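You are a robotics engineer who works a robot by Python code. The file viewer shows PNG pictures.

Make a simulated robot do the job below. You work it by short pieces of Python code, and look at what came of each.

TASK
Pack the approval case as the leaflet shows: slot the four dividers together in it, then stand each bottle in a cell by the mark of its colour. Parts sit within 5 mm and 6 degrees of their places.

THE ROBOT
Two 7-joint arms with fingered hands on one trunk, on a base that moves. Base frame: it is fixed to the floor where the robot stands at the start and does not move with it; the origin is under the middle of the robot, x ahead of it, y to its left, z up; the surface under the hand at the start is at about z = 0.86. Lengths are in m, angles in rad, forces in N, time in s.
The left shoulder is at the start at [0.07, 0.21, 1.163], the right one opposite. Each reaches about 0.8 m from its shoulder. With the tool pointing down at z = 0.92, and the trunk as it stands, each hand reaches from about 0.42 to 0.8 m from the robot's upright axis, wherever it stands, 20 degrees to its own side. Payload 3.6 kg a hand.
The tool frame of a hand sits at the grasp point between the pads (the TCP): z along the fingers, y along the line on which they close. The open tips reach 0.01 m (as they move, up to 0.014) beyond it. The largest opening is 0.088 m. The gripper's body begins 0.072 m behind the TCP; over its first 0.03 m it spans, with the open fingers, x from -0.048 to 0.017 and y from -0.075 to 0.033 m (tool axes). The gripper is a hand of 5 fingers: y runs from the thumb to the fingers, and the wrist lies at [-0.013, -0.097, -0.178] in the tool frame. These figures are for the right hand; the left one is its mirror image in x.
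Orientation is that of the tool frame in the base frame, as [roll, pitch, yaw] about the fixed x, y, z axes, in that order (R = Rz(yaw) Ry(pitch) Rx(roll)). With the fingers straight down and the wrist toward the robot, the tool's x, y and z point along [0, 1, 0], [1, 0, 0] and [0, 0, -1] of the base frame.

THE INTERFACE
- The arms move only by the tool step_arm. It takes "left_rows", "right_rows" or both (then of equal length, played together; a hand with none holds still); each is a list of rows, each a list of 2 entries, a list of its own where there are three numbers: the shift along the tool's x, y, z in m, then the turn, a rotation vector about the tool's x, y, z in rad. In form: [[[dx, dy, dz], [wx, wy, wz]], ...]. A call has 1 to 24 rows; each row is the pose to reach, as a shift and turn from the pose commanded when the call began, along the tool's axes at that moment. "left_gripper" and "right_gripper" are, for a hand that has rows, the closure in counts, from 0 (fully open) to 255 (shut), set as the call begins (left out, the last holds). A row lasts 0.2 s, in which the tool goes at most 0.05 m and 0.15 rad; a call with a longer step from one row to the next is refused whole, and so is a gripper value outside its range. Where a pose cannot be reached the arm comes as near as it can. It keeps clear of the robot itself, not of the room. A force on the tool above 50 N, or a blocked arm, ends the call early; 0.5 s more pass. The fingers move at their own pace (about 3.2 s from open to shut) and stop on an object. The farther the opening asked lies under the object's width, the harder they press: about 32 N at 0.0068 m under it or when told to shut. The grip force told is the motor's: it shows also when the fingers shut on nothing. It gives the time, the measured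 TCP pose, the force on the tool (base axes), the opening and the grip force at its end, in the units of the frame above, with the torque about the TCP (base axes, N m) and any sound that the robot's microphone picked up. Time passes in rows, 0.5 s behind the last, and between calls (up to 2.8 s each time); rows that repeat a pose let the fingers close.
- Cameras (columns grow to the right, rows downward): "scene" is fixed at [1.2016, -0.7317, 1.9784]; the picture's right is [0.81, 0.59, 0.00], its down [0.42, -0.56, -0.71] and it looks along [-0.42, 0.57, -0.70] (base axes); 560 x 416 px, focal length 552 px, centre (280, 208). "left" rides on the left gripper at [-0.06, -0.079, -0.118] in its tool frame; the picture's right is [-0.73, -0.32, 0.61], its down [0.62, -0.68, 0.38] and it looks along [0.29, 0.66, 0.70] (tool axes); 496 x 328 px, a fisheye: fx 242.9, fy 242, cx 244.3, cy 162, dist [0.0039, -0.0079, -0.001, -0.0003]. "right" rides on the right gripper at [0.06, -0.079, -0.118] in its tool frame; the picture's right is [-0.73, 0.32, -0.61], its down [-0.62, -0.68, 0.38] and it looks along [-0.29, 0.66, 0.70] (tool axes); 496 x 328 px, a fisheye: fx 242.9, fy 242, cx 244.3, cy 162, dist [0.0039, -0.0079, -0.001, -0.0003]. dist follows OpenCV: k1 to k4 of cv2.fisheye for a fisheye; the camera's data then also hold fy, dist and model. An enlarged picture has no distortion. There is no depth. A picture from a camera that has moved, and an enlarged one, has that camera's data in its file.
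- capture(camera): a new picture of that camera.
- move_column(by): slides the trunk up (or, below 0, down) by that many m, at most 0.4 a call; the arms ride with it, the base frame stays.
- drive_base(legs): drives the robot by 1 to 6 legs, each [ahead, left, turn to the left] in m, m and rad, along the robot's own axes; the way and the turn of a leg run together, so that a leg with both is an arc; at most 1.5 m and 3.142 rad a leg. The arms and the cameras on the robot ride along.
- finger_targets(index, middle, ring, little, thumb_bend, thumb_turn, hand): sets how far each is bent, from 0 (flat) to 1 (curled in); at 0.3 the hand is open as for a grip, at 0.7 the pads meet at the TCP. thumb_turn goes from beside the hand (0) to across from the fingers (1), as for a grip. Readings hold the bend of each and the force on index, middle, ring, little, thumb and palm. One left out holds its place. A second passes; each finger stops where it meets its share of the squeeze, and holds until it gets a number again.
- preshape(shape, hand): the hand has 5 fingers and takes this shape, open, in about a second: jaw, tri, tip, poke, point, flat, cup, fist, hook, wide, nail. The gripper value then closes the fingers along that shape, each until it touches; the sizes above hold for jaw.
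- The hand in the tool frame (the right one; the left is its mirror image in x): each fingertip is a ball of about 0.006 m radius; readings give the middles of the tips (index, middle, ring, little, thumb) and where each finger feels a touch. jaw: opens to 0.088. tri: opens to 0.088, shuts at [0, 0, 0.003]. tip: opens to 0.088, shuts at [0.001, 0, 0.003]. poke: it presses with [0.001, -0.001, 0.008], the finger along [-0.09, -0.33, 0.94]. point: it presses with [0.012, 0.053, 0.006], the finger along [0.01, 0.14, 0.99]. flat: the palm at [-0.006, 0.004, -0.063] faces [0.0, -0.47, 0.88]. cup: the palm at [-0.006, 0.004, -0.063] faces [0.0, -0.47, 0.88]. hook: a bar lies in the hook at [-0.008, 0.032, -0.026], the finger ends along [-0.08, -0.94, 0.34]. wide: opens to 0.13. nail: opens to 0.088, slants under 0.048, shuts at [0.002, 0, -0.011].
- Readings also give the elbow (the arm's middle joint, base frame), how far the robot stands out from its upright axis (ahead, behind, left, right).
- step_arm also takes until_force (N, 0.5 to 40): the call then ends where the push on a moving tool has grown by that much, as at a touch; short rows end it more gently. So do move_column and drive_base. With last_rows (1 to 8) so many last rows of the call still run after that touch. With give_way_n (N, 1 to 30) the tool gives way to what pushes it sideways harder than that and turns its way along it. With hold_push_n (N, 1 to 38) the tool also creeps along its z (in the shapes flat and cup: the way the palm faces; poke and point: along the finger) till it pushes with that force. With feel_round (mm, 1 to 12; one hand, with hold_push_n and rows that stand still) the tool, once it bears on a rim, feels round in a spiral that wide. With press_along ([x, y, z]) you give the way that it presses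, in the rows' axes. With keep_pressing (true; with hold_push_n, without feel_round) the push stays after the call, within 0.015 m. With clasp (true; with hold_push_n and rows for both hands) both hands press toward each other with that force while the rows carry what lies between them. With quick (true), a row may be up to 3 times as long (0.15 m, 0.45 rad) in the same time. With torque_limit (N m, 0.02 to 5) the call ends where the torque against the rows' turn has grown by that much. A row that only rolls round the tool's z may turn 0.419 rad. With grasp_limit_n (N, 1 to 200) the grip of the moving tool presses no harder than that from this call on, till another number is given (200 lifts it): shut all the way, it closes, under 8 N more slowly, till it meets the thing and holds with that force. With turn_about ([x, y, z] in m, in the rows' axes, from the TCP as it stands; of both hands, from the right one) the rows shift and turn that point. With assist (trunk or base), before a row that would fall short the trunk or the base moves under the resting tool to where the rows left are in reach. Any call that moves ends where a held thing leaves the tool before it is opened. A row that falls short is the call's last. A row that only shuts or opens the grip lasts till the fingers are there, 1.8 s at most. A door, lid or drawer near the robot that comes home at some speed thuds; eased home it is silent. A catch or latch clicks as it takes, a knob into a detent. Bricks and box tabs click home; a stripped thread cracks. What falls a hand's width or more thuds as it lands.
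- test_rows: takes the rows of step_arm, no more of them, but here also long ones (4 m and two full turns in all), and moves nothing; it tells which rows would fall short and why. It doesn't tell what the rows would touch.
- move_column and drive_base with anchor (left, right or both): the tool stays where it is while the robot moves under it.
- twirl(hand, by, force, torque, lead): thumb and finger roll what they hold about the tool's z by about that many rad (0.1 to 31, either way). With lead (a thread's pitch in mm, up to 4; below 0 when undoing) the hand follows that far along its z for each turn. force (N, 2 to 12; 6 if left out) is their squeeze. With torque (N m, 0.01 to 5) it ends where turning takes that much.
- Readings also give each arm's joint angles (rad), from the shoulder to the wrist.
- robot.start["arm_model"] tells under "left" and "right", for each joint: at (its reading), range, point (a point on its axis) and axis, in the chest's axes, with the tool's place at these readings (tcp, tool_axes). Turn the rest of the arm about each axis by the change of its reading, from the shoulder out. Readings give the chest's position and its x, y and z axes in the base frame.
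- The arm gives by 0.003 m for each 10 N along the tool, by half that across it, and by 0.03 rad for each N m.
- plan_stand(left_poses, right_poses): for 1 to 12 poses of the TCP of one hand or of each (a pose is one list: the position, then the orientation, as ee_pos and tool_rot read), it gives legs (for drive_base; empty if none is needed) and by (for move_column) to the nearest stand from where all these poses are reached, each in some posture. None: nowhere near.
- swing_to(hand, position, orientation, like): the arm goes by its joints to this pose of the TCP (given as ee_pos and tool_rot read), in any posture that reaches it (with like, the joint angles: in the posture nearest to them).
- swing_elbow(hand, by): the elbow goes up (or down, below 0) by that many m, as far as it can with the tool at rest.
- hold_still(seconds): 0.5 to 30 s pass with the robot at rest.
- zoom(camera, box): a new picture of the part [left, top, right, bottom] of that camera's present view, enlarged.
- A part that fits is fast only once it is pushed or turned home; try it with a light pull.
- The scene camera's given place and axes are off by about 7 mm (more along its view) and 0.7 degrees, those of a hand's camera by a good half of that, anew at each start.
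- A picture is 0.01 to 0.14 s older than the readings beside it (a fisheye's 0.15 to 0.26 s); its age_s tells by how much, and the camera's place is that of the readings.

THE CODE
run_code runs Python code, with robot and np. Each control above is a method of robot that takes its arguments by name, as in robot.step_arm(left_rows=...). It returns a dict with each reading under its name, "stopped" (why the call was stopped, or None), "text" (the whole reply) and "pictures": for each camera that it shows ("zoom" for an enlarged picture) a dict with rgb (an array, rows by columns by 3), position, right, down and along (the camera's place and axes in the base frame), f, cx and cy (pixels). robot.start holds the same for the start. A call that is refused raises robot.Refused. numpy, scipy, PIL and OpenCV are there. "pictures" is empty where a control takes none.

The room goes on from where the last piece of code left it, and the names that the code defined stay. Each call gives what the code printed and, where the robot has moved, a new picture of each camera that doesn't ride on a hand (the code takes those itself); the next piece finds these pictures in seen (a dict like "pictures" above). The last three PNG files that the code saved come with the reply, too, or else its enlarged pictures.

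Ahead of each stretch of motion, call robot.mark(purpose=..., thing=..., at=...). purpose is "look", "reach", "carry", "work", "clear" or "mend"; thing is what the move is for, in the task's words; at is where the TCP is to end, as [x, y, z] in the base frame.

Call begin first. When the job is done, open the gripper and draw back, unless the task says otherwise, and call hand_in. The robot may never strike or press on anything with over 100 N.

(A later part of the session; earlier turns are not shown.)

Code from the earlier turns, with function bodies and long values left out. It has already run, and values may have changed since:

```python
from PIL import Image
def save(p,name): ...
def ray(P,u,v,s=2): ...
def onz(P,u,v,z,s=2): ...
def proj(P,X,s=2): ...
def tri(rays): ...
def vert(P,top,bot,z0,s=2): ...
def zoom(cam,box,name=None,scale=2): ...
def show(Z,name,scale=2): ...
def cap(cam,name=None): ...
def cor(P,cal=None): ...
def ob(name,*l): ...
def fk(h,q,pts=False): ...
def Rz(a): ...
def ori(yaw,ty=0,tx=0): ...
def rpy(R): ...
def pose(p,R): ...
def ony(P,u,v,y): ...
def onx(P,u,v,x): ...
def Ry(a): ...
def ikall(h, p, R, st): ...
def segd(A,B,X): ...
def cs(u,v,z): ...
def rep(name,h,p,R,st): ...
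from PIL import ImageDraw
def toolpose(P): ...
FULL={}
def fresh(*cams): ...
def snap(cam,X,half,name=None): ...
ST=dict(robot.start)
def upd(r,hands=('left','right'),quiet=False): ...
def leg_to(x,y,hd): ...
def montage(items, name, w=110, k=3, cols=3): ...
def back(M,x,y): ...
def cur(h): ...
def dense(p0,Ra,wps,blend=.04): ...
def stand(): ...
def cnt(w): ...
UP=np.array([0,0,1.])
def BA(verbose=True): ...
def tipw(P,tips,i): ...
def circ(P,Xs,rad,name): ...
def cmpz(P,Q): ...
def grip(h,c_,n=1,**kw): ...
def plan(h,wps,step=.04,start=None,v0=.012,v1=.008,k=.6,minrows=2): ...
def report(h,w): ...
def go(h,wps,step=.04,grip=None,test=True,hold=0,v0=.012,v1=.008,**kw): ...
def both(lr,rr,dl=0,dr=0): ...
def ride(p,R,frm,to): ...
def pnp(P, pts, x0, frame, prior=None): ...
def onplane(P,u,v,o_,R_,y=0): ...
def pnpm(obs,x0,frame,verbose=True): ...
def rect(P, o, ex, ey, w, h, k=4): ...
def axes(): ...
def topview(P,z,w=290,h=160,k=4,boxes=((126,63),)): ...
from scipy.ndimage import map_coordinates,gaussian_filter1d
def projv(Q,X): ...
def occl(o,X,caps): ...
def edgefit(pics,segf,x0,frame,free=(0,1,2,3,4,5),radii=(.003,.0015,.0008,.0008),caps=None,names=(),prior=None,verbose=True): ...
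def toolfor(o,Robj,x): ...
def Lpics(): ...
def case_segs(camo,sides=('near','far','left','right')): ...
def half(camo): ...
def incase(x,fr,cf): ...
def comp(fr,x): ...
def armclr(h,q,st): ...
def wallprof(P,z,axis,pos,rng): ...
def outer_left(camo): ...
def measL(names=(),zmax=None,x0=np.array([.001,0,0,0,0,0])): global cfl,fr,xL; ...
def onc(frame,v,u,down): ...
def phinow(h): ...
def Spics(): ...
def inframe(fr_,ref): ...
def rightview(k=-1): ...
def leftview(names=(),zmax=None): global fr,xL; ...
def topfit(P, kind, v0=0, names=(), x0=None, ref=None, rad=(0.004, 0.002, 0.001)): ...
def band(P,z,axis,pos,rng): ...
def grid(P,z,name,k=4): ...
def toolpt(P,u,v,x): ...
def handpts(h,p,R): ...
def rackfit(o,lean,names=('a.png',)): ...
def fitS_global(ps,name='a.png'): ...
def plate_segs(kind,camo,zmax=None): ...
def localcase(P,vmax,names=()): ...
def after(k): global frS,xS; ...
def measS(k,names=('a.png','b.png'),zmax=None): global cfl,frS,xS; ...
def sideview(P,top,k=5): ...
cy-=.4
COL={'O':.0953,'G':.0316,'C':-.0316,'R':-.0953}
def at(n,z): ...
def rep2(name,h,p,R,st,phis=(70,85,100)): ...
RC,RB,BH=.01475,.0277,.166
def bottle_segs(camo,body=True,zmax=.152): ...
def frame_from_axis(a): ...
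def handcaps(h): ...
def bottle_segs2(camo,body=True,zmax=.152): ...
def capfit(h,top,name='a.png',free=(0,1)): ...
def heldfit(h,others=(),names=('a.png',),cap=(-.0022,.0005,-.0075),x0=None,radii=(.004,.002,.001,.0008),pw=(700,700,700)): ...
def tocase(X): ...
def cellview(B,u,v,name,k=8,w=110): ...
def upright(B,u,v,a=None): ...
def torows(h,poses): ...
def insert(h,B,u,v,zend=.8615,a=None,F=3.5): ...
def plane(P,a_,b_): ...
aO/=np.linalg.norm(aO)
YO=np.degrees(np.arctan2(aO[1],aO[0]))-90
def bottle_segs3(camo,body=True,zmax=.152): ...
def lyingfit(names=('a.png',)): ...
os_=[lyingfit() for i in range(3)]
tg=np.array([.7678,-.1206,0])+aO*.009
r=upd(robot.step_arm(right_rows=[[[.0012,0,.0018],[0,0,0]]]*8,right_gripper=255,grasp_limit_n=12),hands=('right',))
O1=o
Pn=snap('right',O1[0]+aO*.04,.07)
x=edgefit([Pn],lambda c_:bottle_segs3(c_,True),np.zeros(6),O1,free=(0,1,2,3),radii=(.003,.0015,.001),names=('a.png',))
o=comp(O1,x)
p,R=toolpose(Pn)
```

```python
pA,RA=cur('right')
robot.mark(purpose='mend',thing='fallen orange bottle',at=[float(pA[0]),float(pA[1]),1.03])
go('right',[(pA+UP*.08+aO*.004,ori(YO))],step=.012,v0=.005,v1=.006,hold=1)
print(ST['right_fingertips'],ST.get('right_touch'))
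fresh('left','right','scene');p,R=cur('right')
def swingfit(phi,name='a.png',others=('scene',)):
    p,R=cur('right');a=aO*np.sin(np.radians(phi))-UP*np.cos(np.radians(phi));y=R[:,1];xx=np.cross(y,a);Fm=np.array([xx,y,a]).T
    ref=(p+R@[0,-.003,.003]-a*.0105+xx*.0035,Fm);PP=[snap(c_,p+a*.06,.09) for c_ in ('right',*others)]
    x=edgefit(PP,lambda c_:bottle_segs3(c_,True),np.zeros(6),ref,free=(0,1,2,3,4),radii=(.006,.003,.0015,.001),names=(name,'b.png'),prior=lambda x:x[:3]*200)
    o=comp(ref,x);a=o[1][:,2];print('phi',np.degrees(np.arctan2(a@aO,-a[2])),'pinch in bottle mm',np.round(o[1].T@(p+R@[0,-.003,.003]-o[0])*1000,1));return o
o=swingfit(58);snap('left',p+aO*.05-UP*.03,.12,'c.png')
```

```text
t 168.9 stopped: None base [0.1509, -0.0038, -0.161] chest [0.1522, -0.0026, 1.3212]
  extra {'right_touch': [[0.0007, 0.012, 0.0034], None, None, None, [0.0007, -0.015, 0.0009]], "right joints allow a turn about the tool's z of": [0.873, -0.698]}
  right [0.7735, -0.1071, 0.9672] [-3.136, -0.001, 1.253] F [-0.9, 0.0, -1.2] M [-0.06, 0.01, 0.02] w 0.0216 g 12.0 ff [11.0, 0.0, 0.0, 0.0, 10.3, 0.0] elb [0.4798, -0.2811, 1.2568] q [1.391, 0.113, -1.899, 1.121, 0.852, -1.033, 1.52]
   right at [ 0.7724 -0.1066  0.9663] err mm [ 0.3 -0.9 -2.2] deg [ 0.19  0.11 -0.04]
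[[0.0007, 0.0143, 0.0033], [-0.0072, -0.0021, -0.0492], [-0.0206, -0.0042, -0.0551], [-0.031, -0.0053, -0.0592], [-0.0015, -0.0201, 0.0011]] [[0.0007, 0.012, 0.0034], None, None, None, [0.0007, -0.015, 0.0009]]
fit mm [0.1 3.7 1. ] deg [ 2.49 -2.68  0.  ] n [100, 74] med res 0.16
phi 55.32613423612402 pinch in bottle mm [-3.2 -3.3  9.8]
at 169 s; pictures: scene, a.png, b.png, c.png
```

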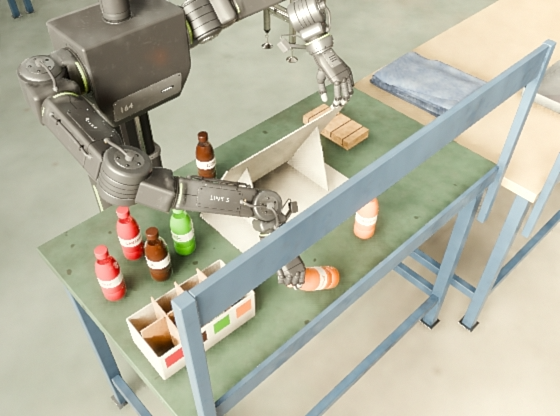

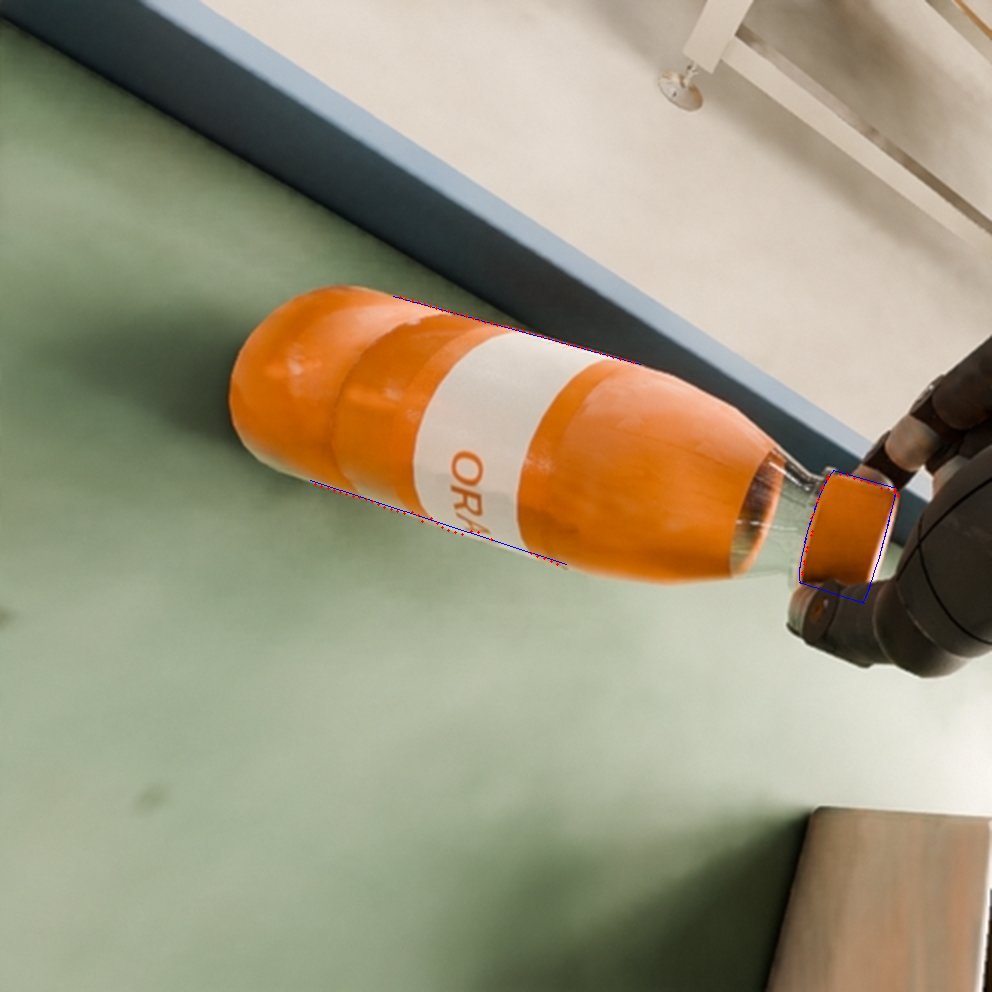

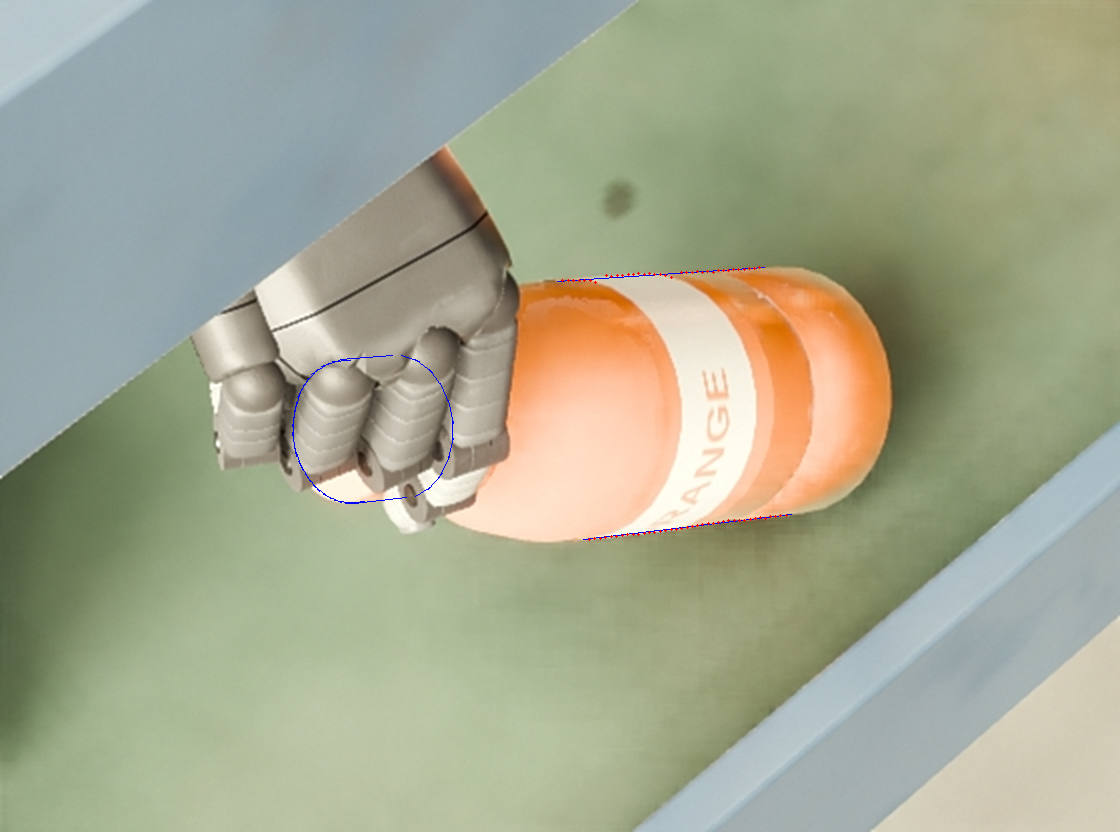

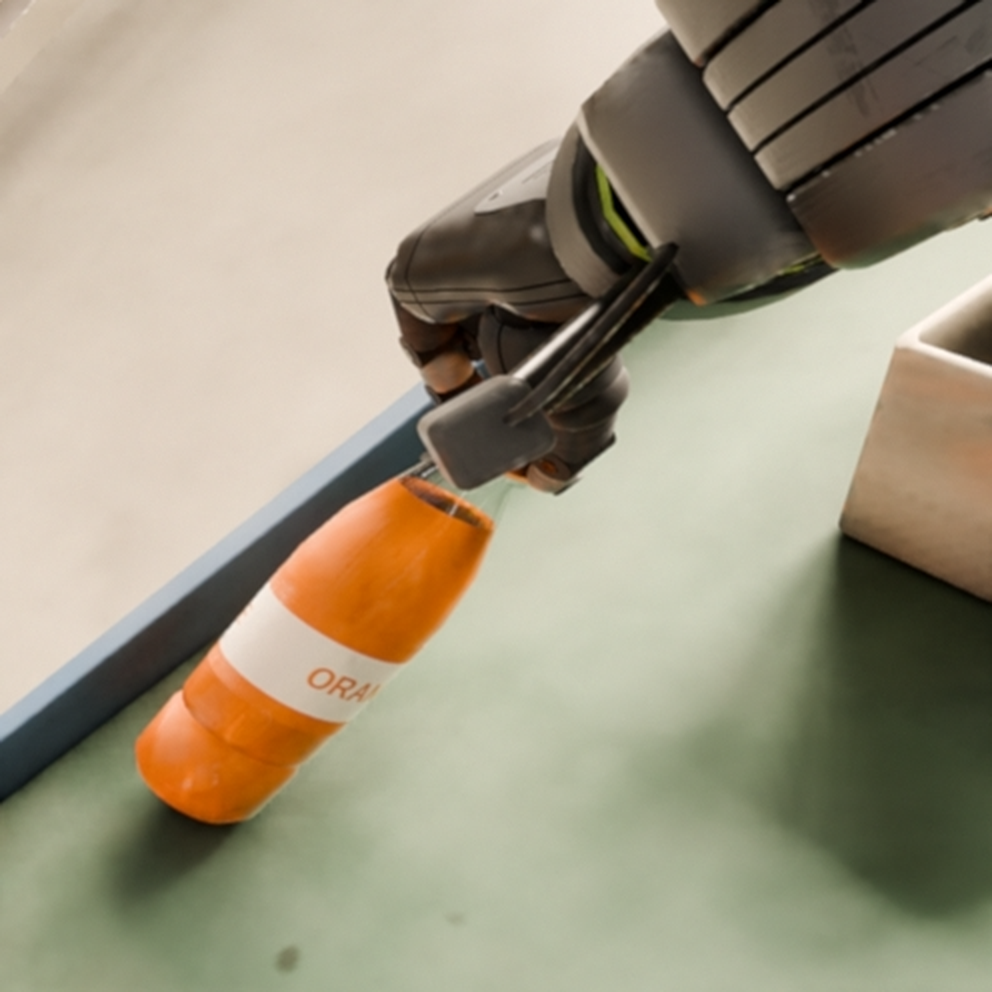

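```python
p,R=cur('right')
zs=[.974,.983,.992,1.000,1.006,1.011,1.015,1.018,1.021,1.024,1.027,1.027,1.027]
ps=[(np.array([*(p+aO*min(.012,.0013*(i+1)))[:2],z]),ori(YO)) for i,z in enumerate(zs)]
r=upd(robot.step_arm(right_rows=torows('right',ps)),hands=('right',));print(ST['right_fingertips'])
fresh('left','right','scene');p,R=cur('right')
o=swingfit(8);snap('left',p-UP*.06,.12,'c.png')
```

```text
t 171.7 stopped: None base [0.1509, -0.0038, -0.161] chest [0.1525, -0.0028, 1.3215]
  extra {'left_mean force': [0.13, 0.06, -0.17], 'right_mean force': [-0.06, -0.25, -3.01], 'right_touch': [[0.0011, 0.0104, 0.003], None, None, None, [0.0007, -0.0161, 0.0022]], "right joints allow a turn about the tool's z of": [0.873, -1.571]}
  right [0.7791, -0.096, 1.0277] [-3.136, -0.001, 1.253] F [-0.9, 0.6, -3.7] M [-0.06, 0.0, 0.0] w 0.0211 g 11.7 ff [10.2, 0.0, 0.0, 0.0, 9.7, 0.0] elb [0.4836, -0.2799, 1.2909] q [1.501, 0.12, -1.855, 1.19, 0.941, -1.124, 1.482]
[[0.0007, 0.0143, 0.0033], [-0.0072, -0.0021, -0.0492], [-0.0206, -0.0042, -0.0551], [-0.031, -0.0053, -0.0592], [0.0, -0.0199, 0.0022]]
fit mm [ 10.2  -7.7 -11.8] deg [-6.12 -9.14  0.  ] n [100, 63] med res 0.4
phi -1.181993634471728 pinch in bottle mm [-9.9  5.3 25. ]
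at 172 s; pictures: scene, a.png, b.png, c.png
```

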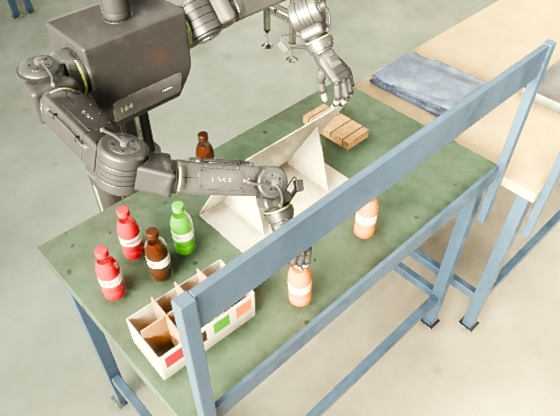

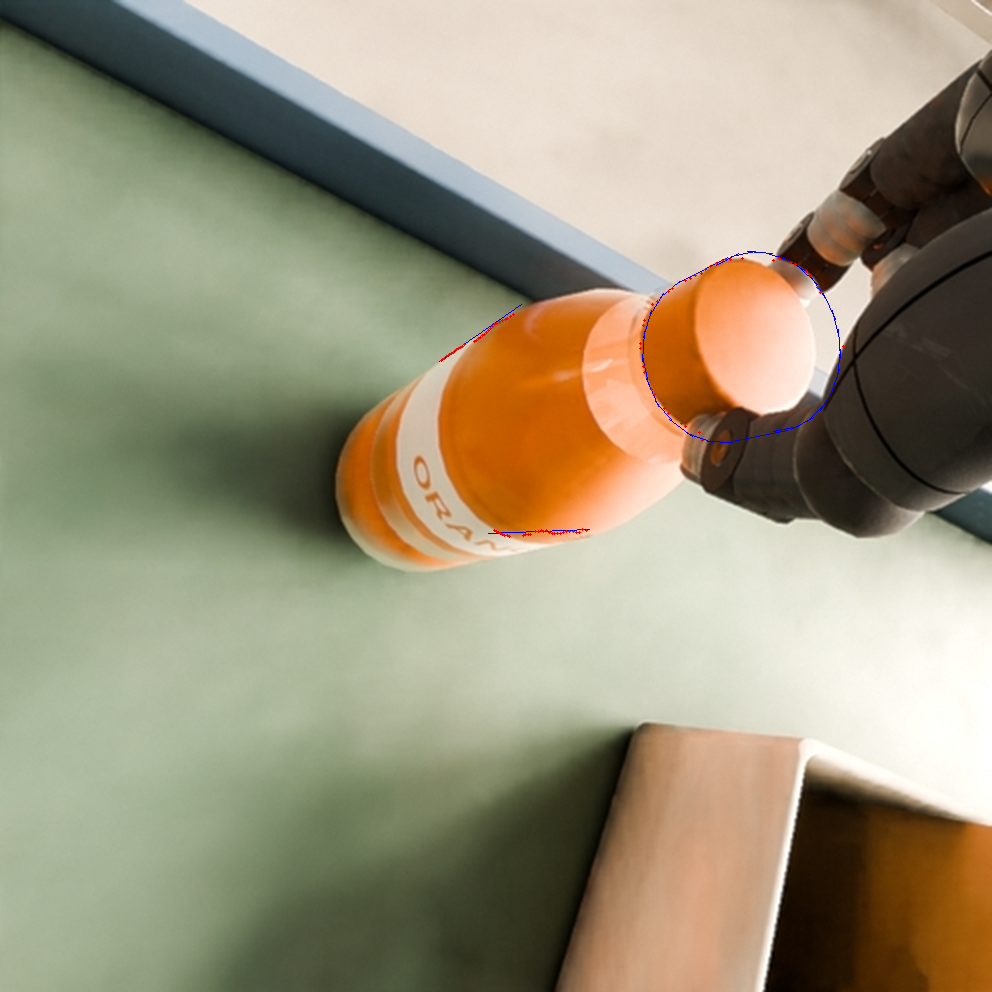

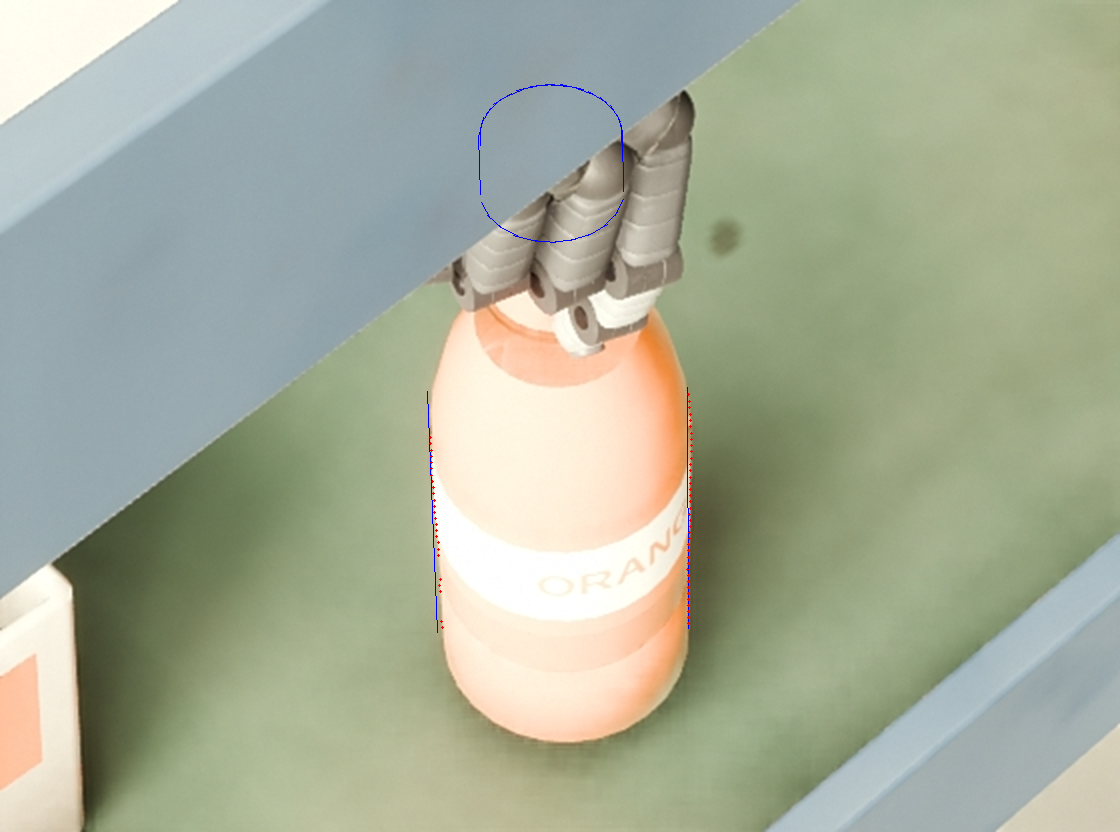

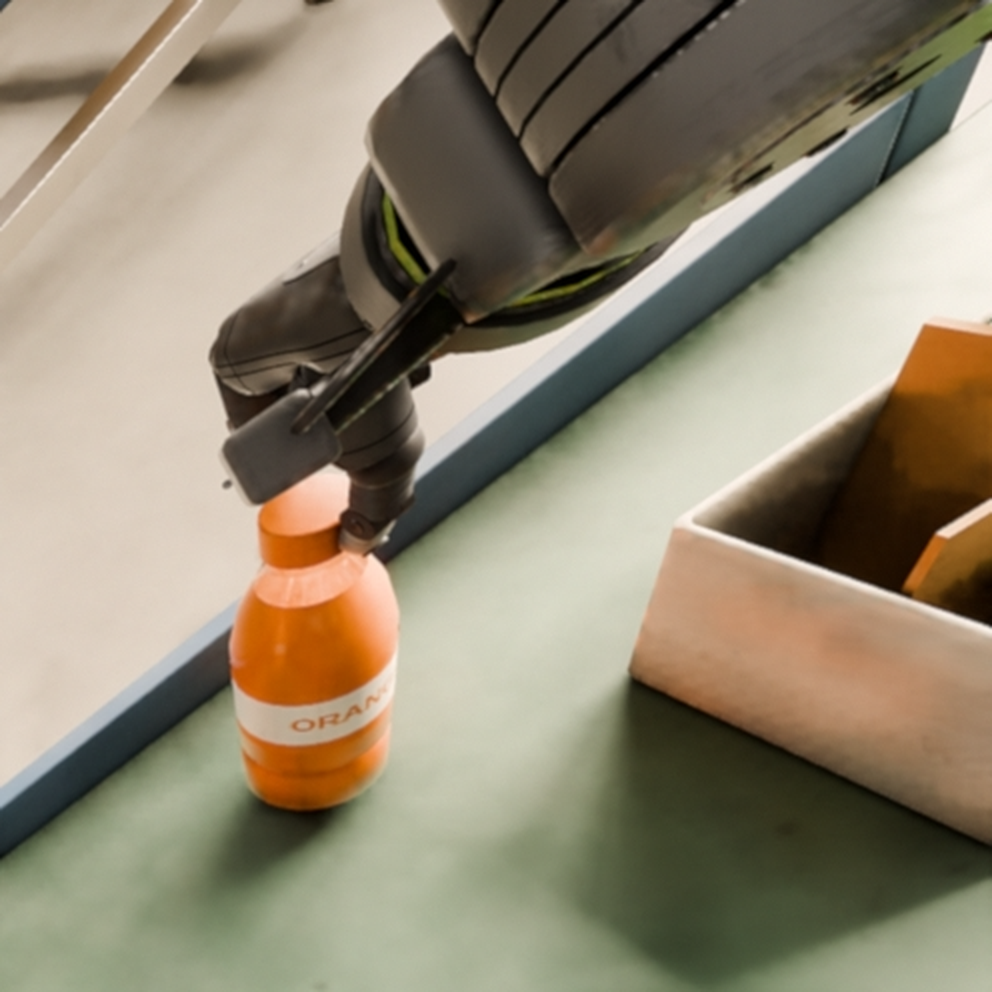

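```python
B=heldfit('right',others=('left','scene'),names=('a.png','b.png','c.png'),cap=(.003,-.002,-.007),x0=np.array([0,0,0,0,.04,0]),radii=(.006,.004,.002,.001),pw=(500,500,500))
st=stand()
for u in (.032,-.032):
  for yw in (cy,cy+20):
    for z in (1.15,1.02): rep2('cell %.2f %d %.2f'%(u,yw,z),'right',cs(u,COL['O'],z),ori(yw),st)
```

```text
fit mm [2.9 0.8 1.7] deg [-2.88  0.47  0.  ] n [99, 88, 54] med res 0.23
  top [ 109.5  224.9 1034.4] foot [117.4 225.9 868.6] tilt u,v deg [2.7  0.32]
cell 0.03 -11 1.15 d=0.39 mg 0.39 | phi 92..144 Ez 1.33..1.51 clr 0.259
      clr [0.241, 0.241, 0.241] hand [0.217 0.253 0.245 0.238 0.259 0.185]
cell 0.03 -11 1.02 d=0.41 mg 0.39 | phi 72..140 Ez 1.19..1.42 clr 0.176
      clr [0.177, 0.177, 0.177] hand [0.24  0.263 0.227 0.185 0.176 0.117]
cell 0.03 8 1.15 d=0.40 mg 0.50 | phi 72..136 Ez 1.26..1.49 clr 0.281
      clr [0.257, 0.257, 0.257] hand [0.217 0.25  0.248 0.253 0.281 0.191]
cell 0.03 8 1.02 d=0.42 mg 0.57 | phi 44..136 Ez 1.11..1.41 clr 0.207
      clr [0.203, 0.203, 0.203] hand [0.24  0.259 0.231 0.204 0.207 0.127]
cell -0.03 -11 1.15 d=0.33 mg 0.31 | phi 100..144 Ez 1.37..1.53 clr 0.247
      clr [0.218, 0.219, 0.219] hand [0.17  0.205 0.204 0.213 0.248 0.162]
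cell -0.03 -11 1.02 d=0.36 mg 0.30 | phi 88..136 Ez 1.25..1.42 clr 0.158
      clr [0.151, 0.151, 0.151] hand [0.195 0.217 0.183 0.152 0.159 0.075]
cell -0.03 8 1.15 d=0.33 mg 0.36 | phi 80..136 Ez 1.28..1.50 clr 0.268
      clr [0.234, 0.234, 0.234] hand [0.17  0.2   0.206 0.228 0.268 0.175]
cell -0.03 8 1.02 d=0.36 mg 0.45 | phi 56..132 Ez 1.13..1.41 clr 0.189
      clr [0.173, 0.173, 0.173] hand [0.195 0.212 0.186 0.171 0.189 0.1  ]
at 172 s; pictures: a.png, b.png, c.png
```

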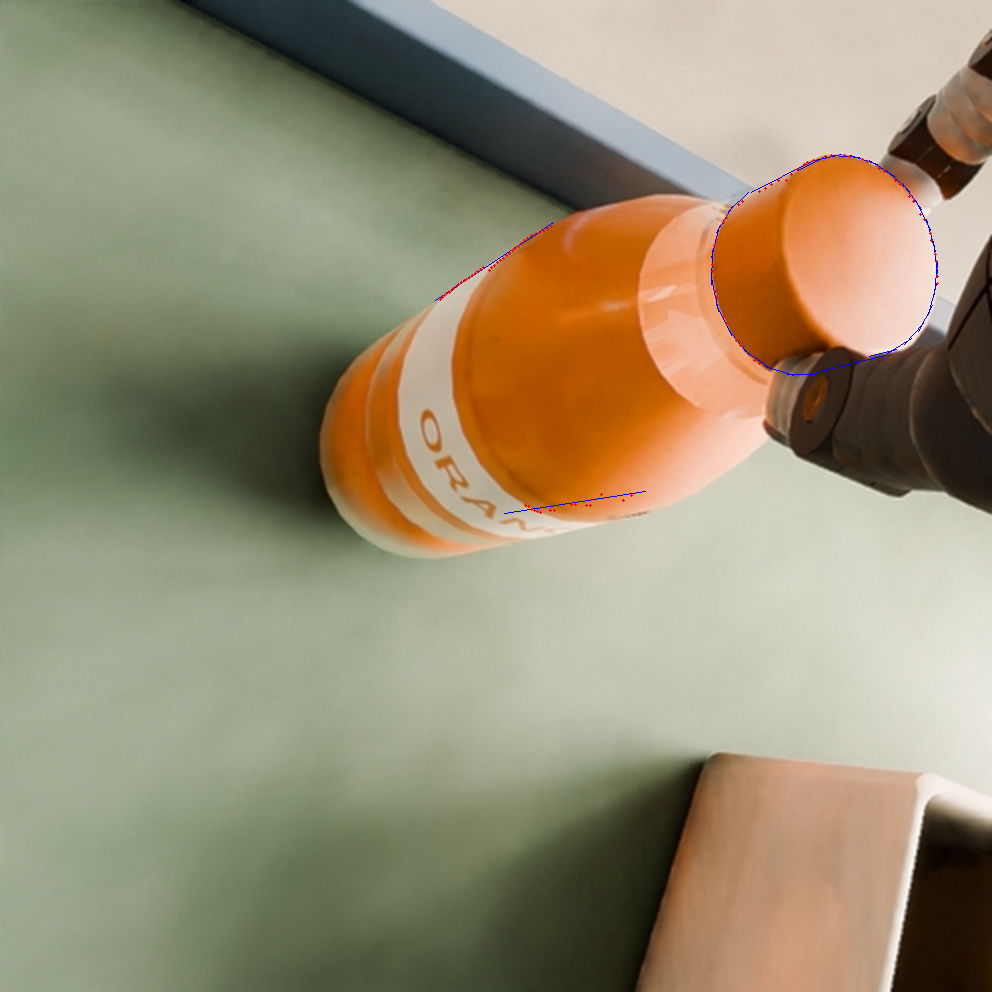

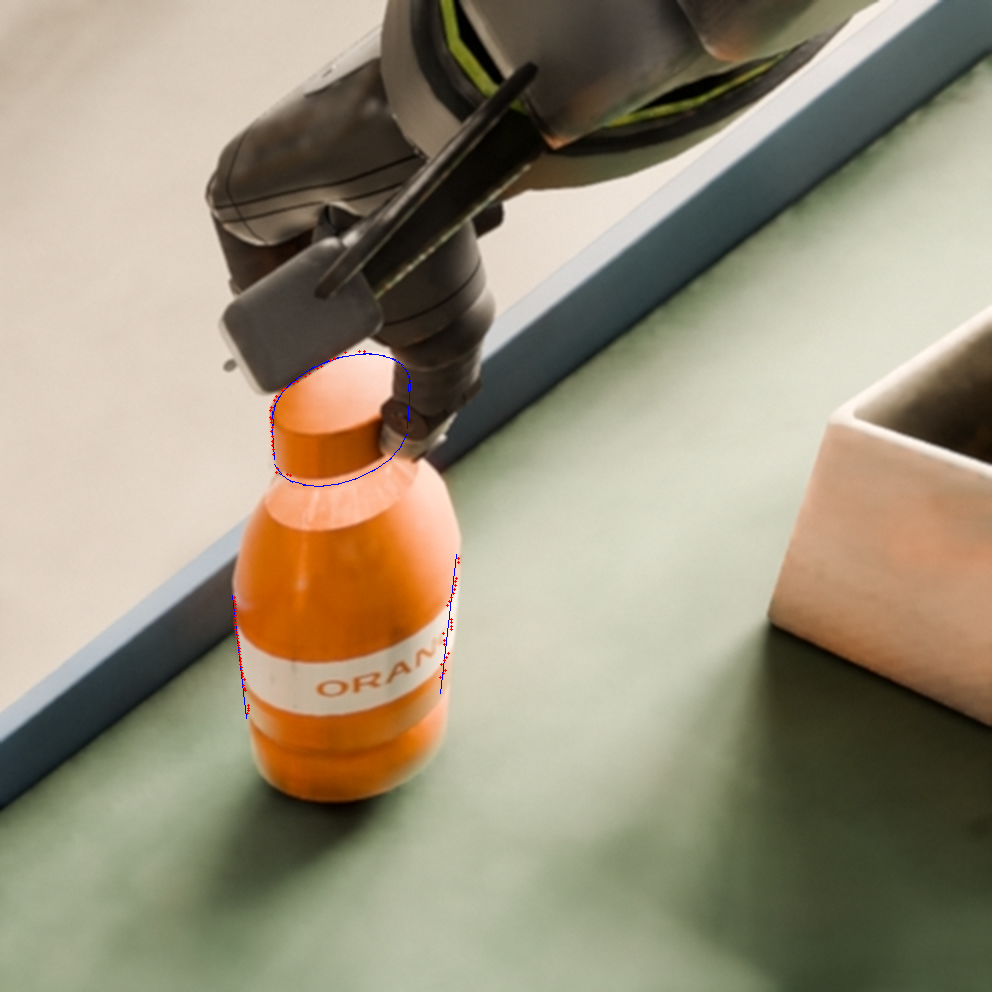

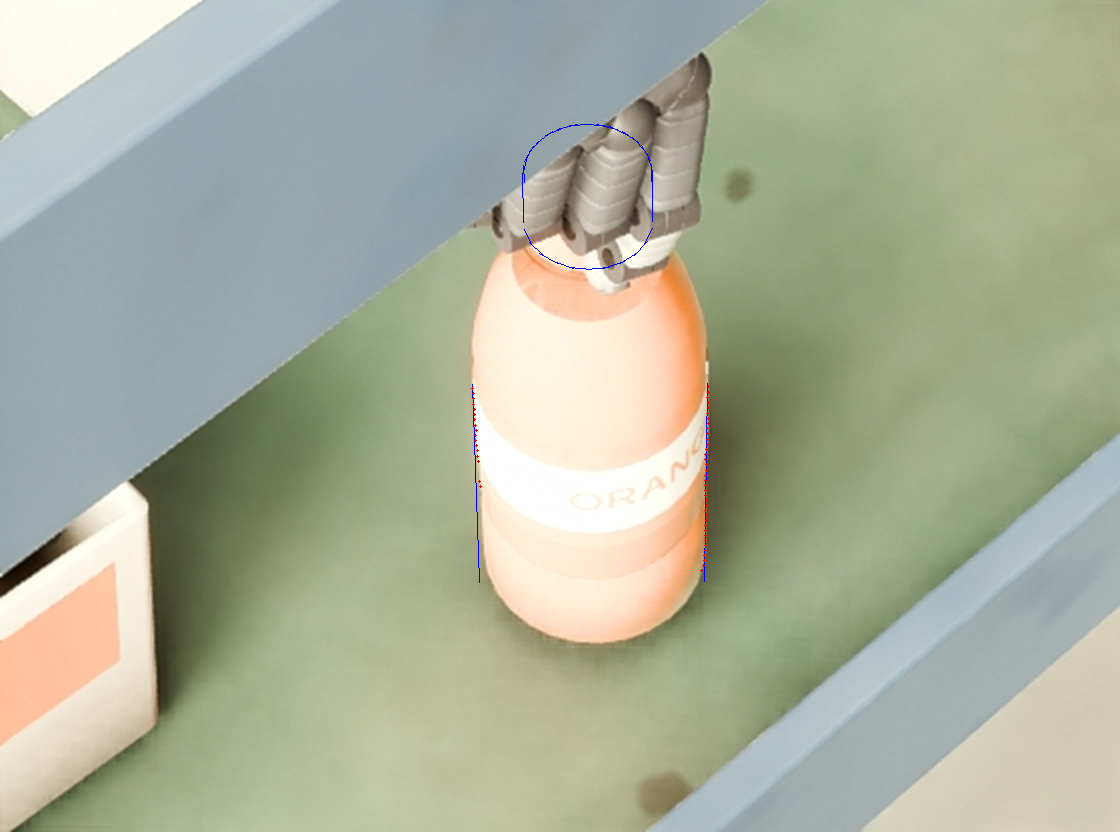

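```python
def escore(P,segf,fr):
    p,R=fr;Q=cor(P);camo=R.T@(Q['position']-p);XS=[];TS=[]
    for a_,b_ in segf(camo):
        l=np.linalg.norm(b_-a_);n=max(1,int(l/.003));t=(np.arange(n)+.5)/n;XS.append(a_+t[:,None]*(b_-a_));TS.append(np.tile((b_-a_)/l,(n,1)))
    Xw=p+np.concatenate(XS)@R.T;Tw=np.concatenate(TS)@R.T;Nw=np.cross(Tw,Xw-Q['position']);Nw/=np.linalg.norm(Nw,axis=1)[:,None]
    uv,z=projv(Q,Xw[:,None]+np.array([-.0007,.0007])[None,:,None]*Nw[:,None]);im=P['rgb'].astype(np.float32)
    c_=np.stack([map_coordinates(im[...,k],[uv[...,1]-.5,uv[...,0]-.5],order=1,mode='nearest') for k in range(3)],-1)
    g=np.linalg.norm(c_[:,0]-c_[:,1],axis=1);return float(np.mean(np.minimum(g,40))/40)
def heldfit(h,others=(),names=('a.png',),cap=(-.0015,.0008,-.008),pw=(600,600,600),sp=.035):
    fresh('left','right');p,R=toolpose(FULL[h]);m=np.array([1 if h=='right' else -1,1,1])
    P=snap(h,p-UP*.1,.09);PP=[P]+[snap(c_,p-UP*.08,.1) for c_ in others];p,R=toolpose(P);ref=(p+R@(m*cap),R);sg=lambda c_:bottle_segs2(c_,True);res=[]
    for rx in (-sp,0,sp):
        for ry in (-sp,0,sp):
            x=edgefit(PP,sg,np.array([0,0,0,rx,ry,0]),ref,free=(0,1,2,3,4),radii=(.003,.002,.001),prior=lambda x:x[:3]*np.array(pw),verbose=False)
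            res.append((sum(escore(q,sg,comp(ref,x)) for q in PP),x))
    res.sort(key=lambda t:-t[0]);print('  scores',[round(t[0],2) for t in res])
    x=edgefit(PP,sg,res[0][1],ref,free=(0,1,2,3,4),radii=(.0012,.0008),names=names,prior=lambda x:x[:3]*np.array(pw))
    o,Rb=comp(ref,x);a=Rb[:,2];foot=o+a*BH
    print('  top',np.round(tocase(o)*1000,1),'foot',np.round(tocase(foot)*1000,1),'tilt u,v deg',np.round(np.degrees([a@axes()[0],a@axes()[1]]),2),'cap in tool',np.round(R.T@(o-p)*1000,1))
    return dict(P=P,o=o,a=a,foot=foot,p=p,R=R)
B=heldfit('right',names=('a.png',),cap=(.004,-.0025,-.007),pw=(300,1000,300))
B2=heldfit('right',others=('left','scene'),names=(None,'b.png'),cap=(.004,-.0025,-.007),pw=(300,1000,300))
snap('right',cur('right')[0],.03,'c.png')
```

```text
scores [0.95, 0.92, 0.91, 0.89, 0.83, 0.76, 0.53, 0.52, 0.48]
fit mm [1.9 1.  0.3] deg [1.82 2.22 0.  ] n [119] med res 0.12
  top [ 109.2  225.  1035.7] foot [104.1 232.4 870. ] tilt u,v deg [-1.79  2.56] cap in tool [ 5.9 -1.5 -6.7]
  scores [2.16, 2.16, 2.14, 1.87, 1.53, 1.5, 1.28, 1.21, 1.2]
fit mm [1.8 1.7 2.1] deg [-2.83  0.48  0.  ] n [100, 87, 54] med res 0.22
  top [ 109.9  224.8 1034. ] foot [117.5 225.7 868.1] tilt u,v deg [2.65 0.33] cap in tool [ 5.8 -0.8 -4.9]
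at 172 s; pictures: a.png, b.png, c.png
```

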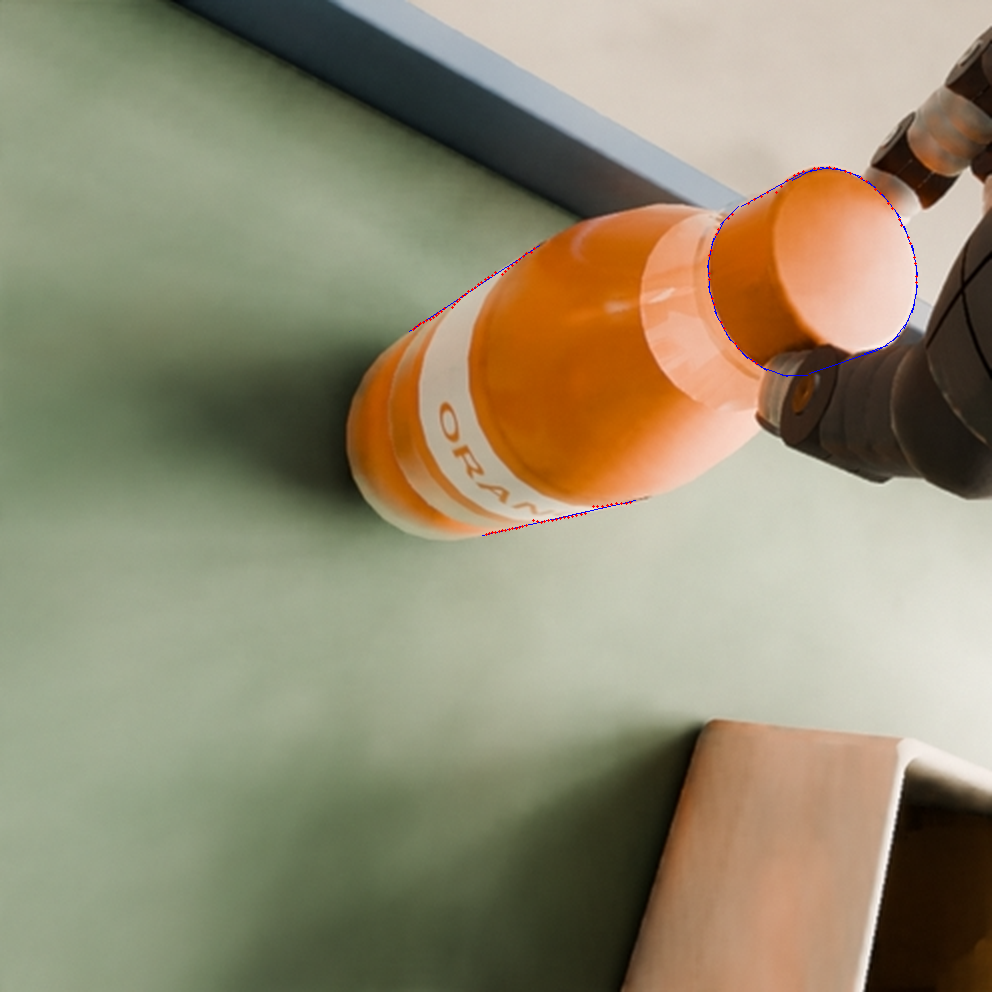

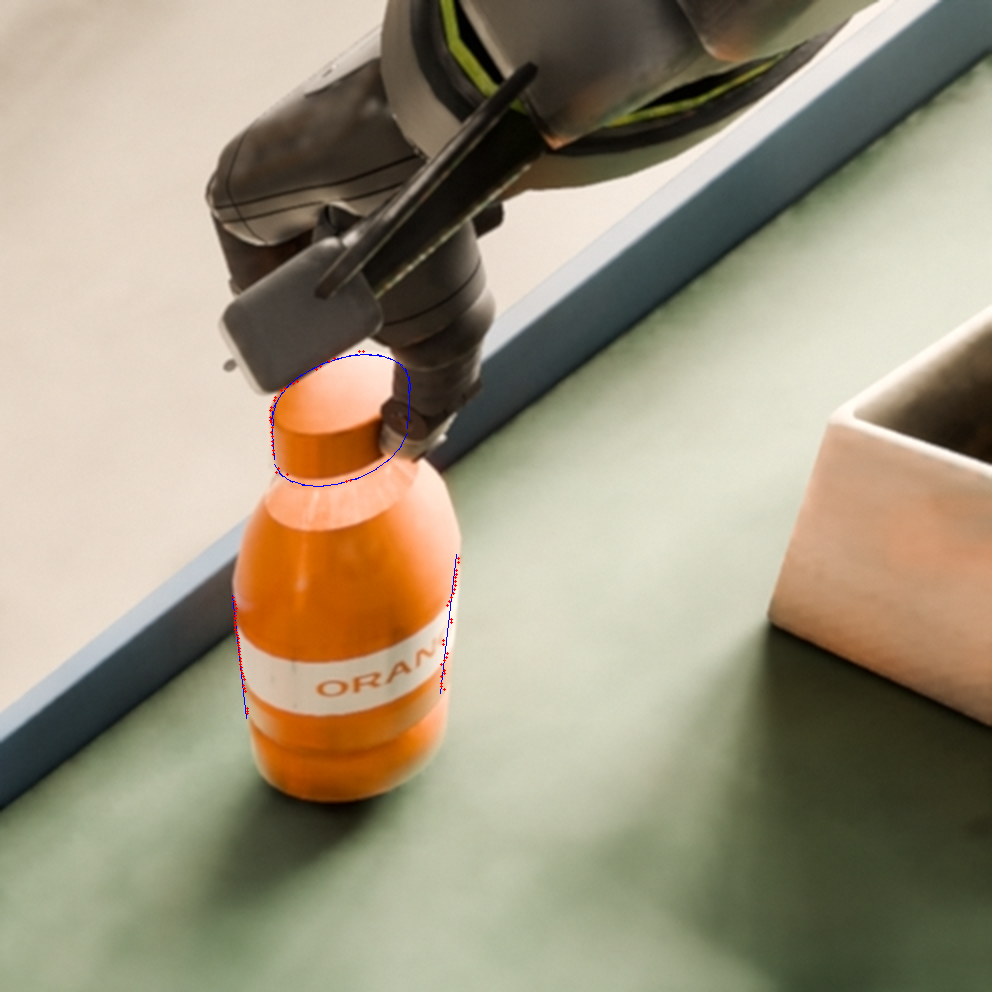

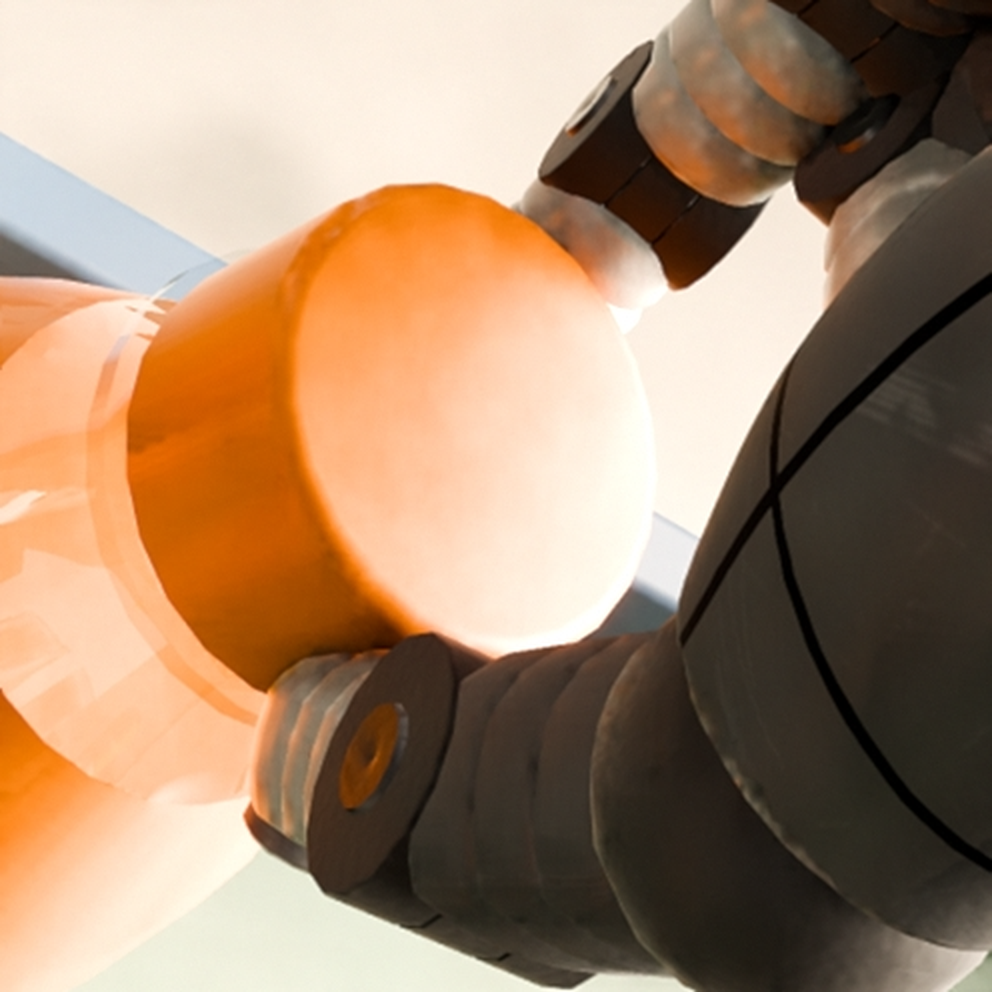

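```python
def overlay(P,B,name):
    Q=cor(P);im=Image.fromarray(P['rgb']);im=im.resize((im.width*2,im.height*2),Image.LANCZOS);d=ImageDraw.Draw(im)
    a=B['a'];xx=np.cross([0,1,0],a);xx/=np.linalg.norm(xx);Rb=np.array([xx,np.cross(a,xx),a]).T;camo=Rb.T@(Q['position']-B['o'])
    for a_,b_ in bottle_segs2(camo,True,.16): d.line([tuple(q) for q in 2*projv(Q,B['o']+np.array([a_,b_])@Rb.T)[0]],fill=(0,0,255))
    im.save(name)
p,R=cur('right')
overlay(snap('left',p-UP*.08,.1),B,'a.png');overlay(snap('scene',p-UP*.08,.1),B,'b.png')
print([ (c_,FULL[c_].get('age_s')) for c_ in FULL])
```

```text
[('left', 0.16), ('right', 0.239), ('scene', 0.091)]
at 172 s; pictures: a.png, b.png
```

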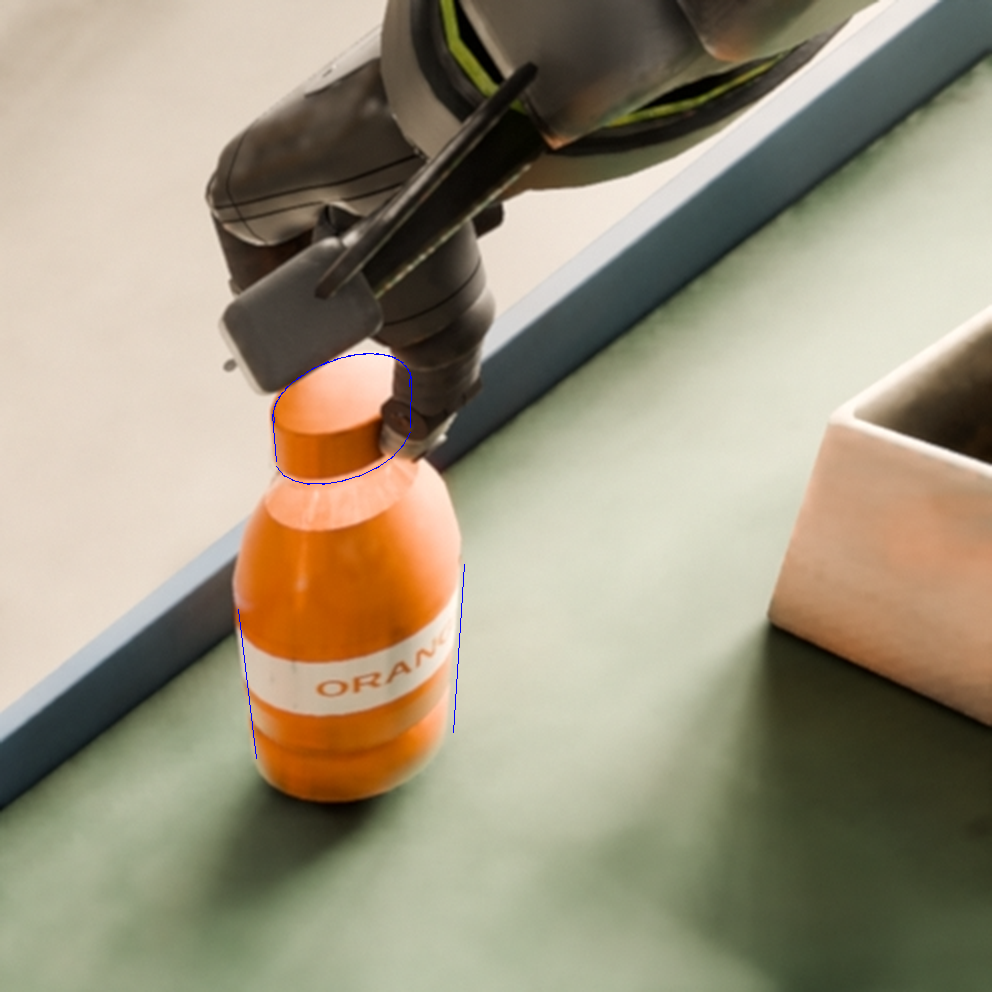

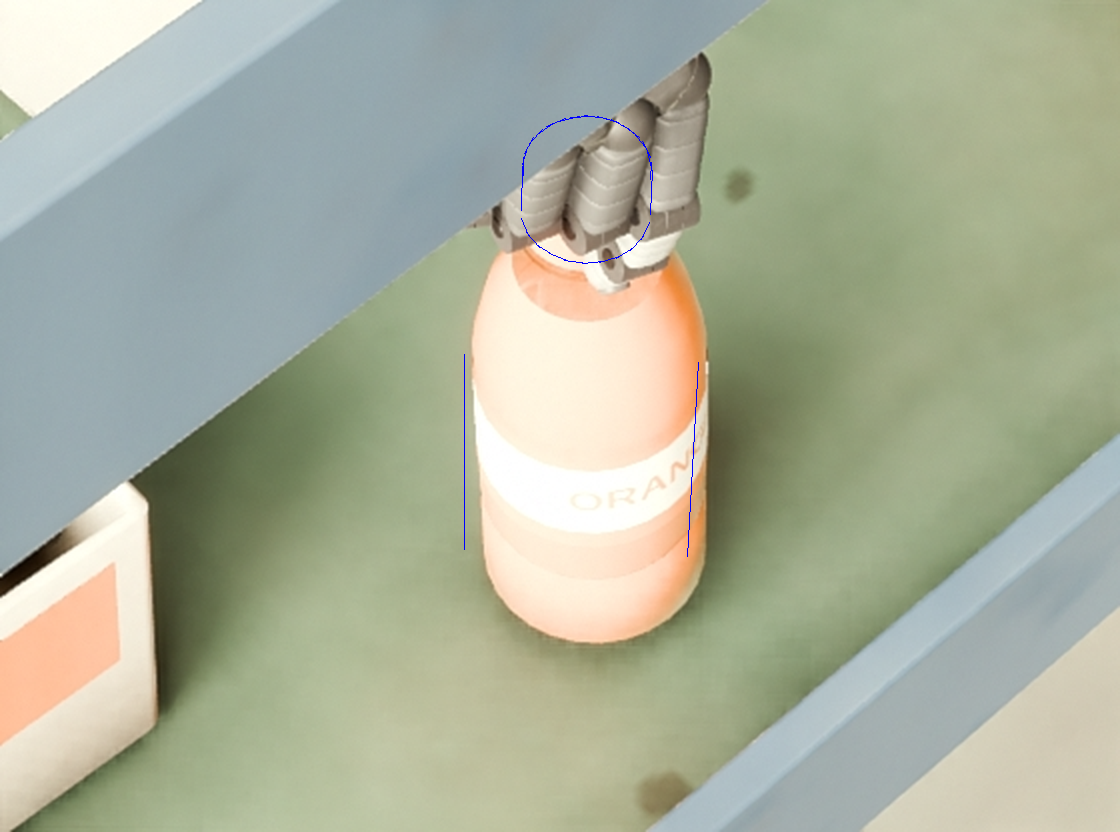

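```python
p,R=cur('right');U,V=axes()
robot.mark(purpose='mend',thing='orange bottle',at=[float(p[0]),float(p[1]),1.018])
ps=[(p-UP*dz+V*dv,ori(YO)) for dz,dv in ((.003,0),(.006,0),(.008,.0005),(.0095,.002),(.0105,.004),(.011,.005),(.011,.005),(.011,.005))]
r=upd(robot.step_arm(right_rows=torows('right',ps)),hands=('right',))
if r['right_mean force'][2]>-1:
    grip('right',cnt(.056),1)
fresh('left','right','scene');p,R=cur('right');snap('right',p-UP*.08,.09,'a.png');snap('left',p-UP*.08,.1,'b.png');snap('scene',p-UP*.08,.1,'c.png')
```

```text
t 173.4 stopped: None base [0.1509, -0.0038, -0.161] chest [0.1517, -0.0025, 1.3215]
  extra {'left_mean force': [-0.25, -0.08, -0.06], 'right_mean force': [-0.4, 0.23, 1.97], 'right_touch': [[0.0006, 0.0117, 0.0027], None, None, None, [0.0011, -0.0161, 0.0021]], "right joints allow a turn about the tool's z of": [0.873, -1.571]}
  right [0.7787, -0.0917, 1.0196] [3.141, 0.004, 1.254] F [-0.2, -0.2, 1.4] M [-0.02, 0.01, 0.02] w 0.0211 g 12.0 ff [10.6, 0.0, 0.1, 0.0, 10.6, 0.1] elb [0.4843, -0.2756, 1.287] q [1.482, 0.099, -1.861, 1.164, 0.922, -1.121, 1.489]
t 176.1 stopped: None base [0.1509, -0.0038, -0.161] chest [0.1519, -0.0026, 1.3215]
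  extra {'left_mean force': [-0.07, 0.33, -0.06], 'right_mean force': [-0.13, 0.2, -0.42], "right joints allow a turn about the tool's z of": [0.873, -1.571]}
  right [0.7776, -0.0915, 1.019] [3.141, 0.003, 1.255] F [0.1, 0.3, -0.6] M [-0.06, -0.02, 0.0] w 0.0569 g 0.1 ff [0.1, 0.0, 0.1, 0.0, 0.1, 0.0] elb [0.487, -0.2757, 1.2885] q [1.482, 0.103, -1.861, 1.171, 0.922, -1.122, 1.491]
  tips [[-0.0002, 0.0344, 0.0032], [-0.0081, -0.0031, -0.0397], [-0.0209, -0.0051, -0.0468], [-0.0311, -0.0057, -0.0525], [0.0, -0.0349, 0.0028]]
at 176 s; pictures: scene, a.png, b.png, c.png
```

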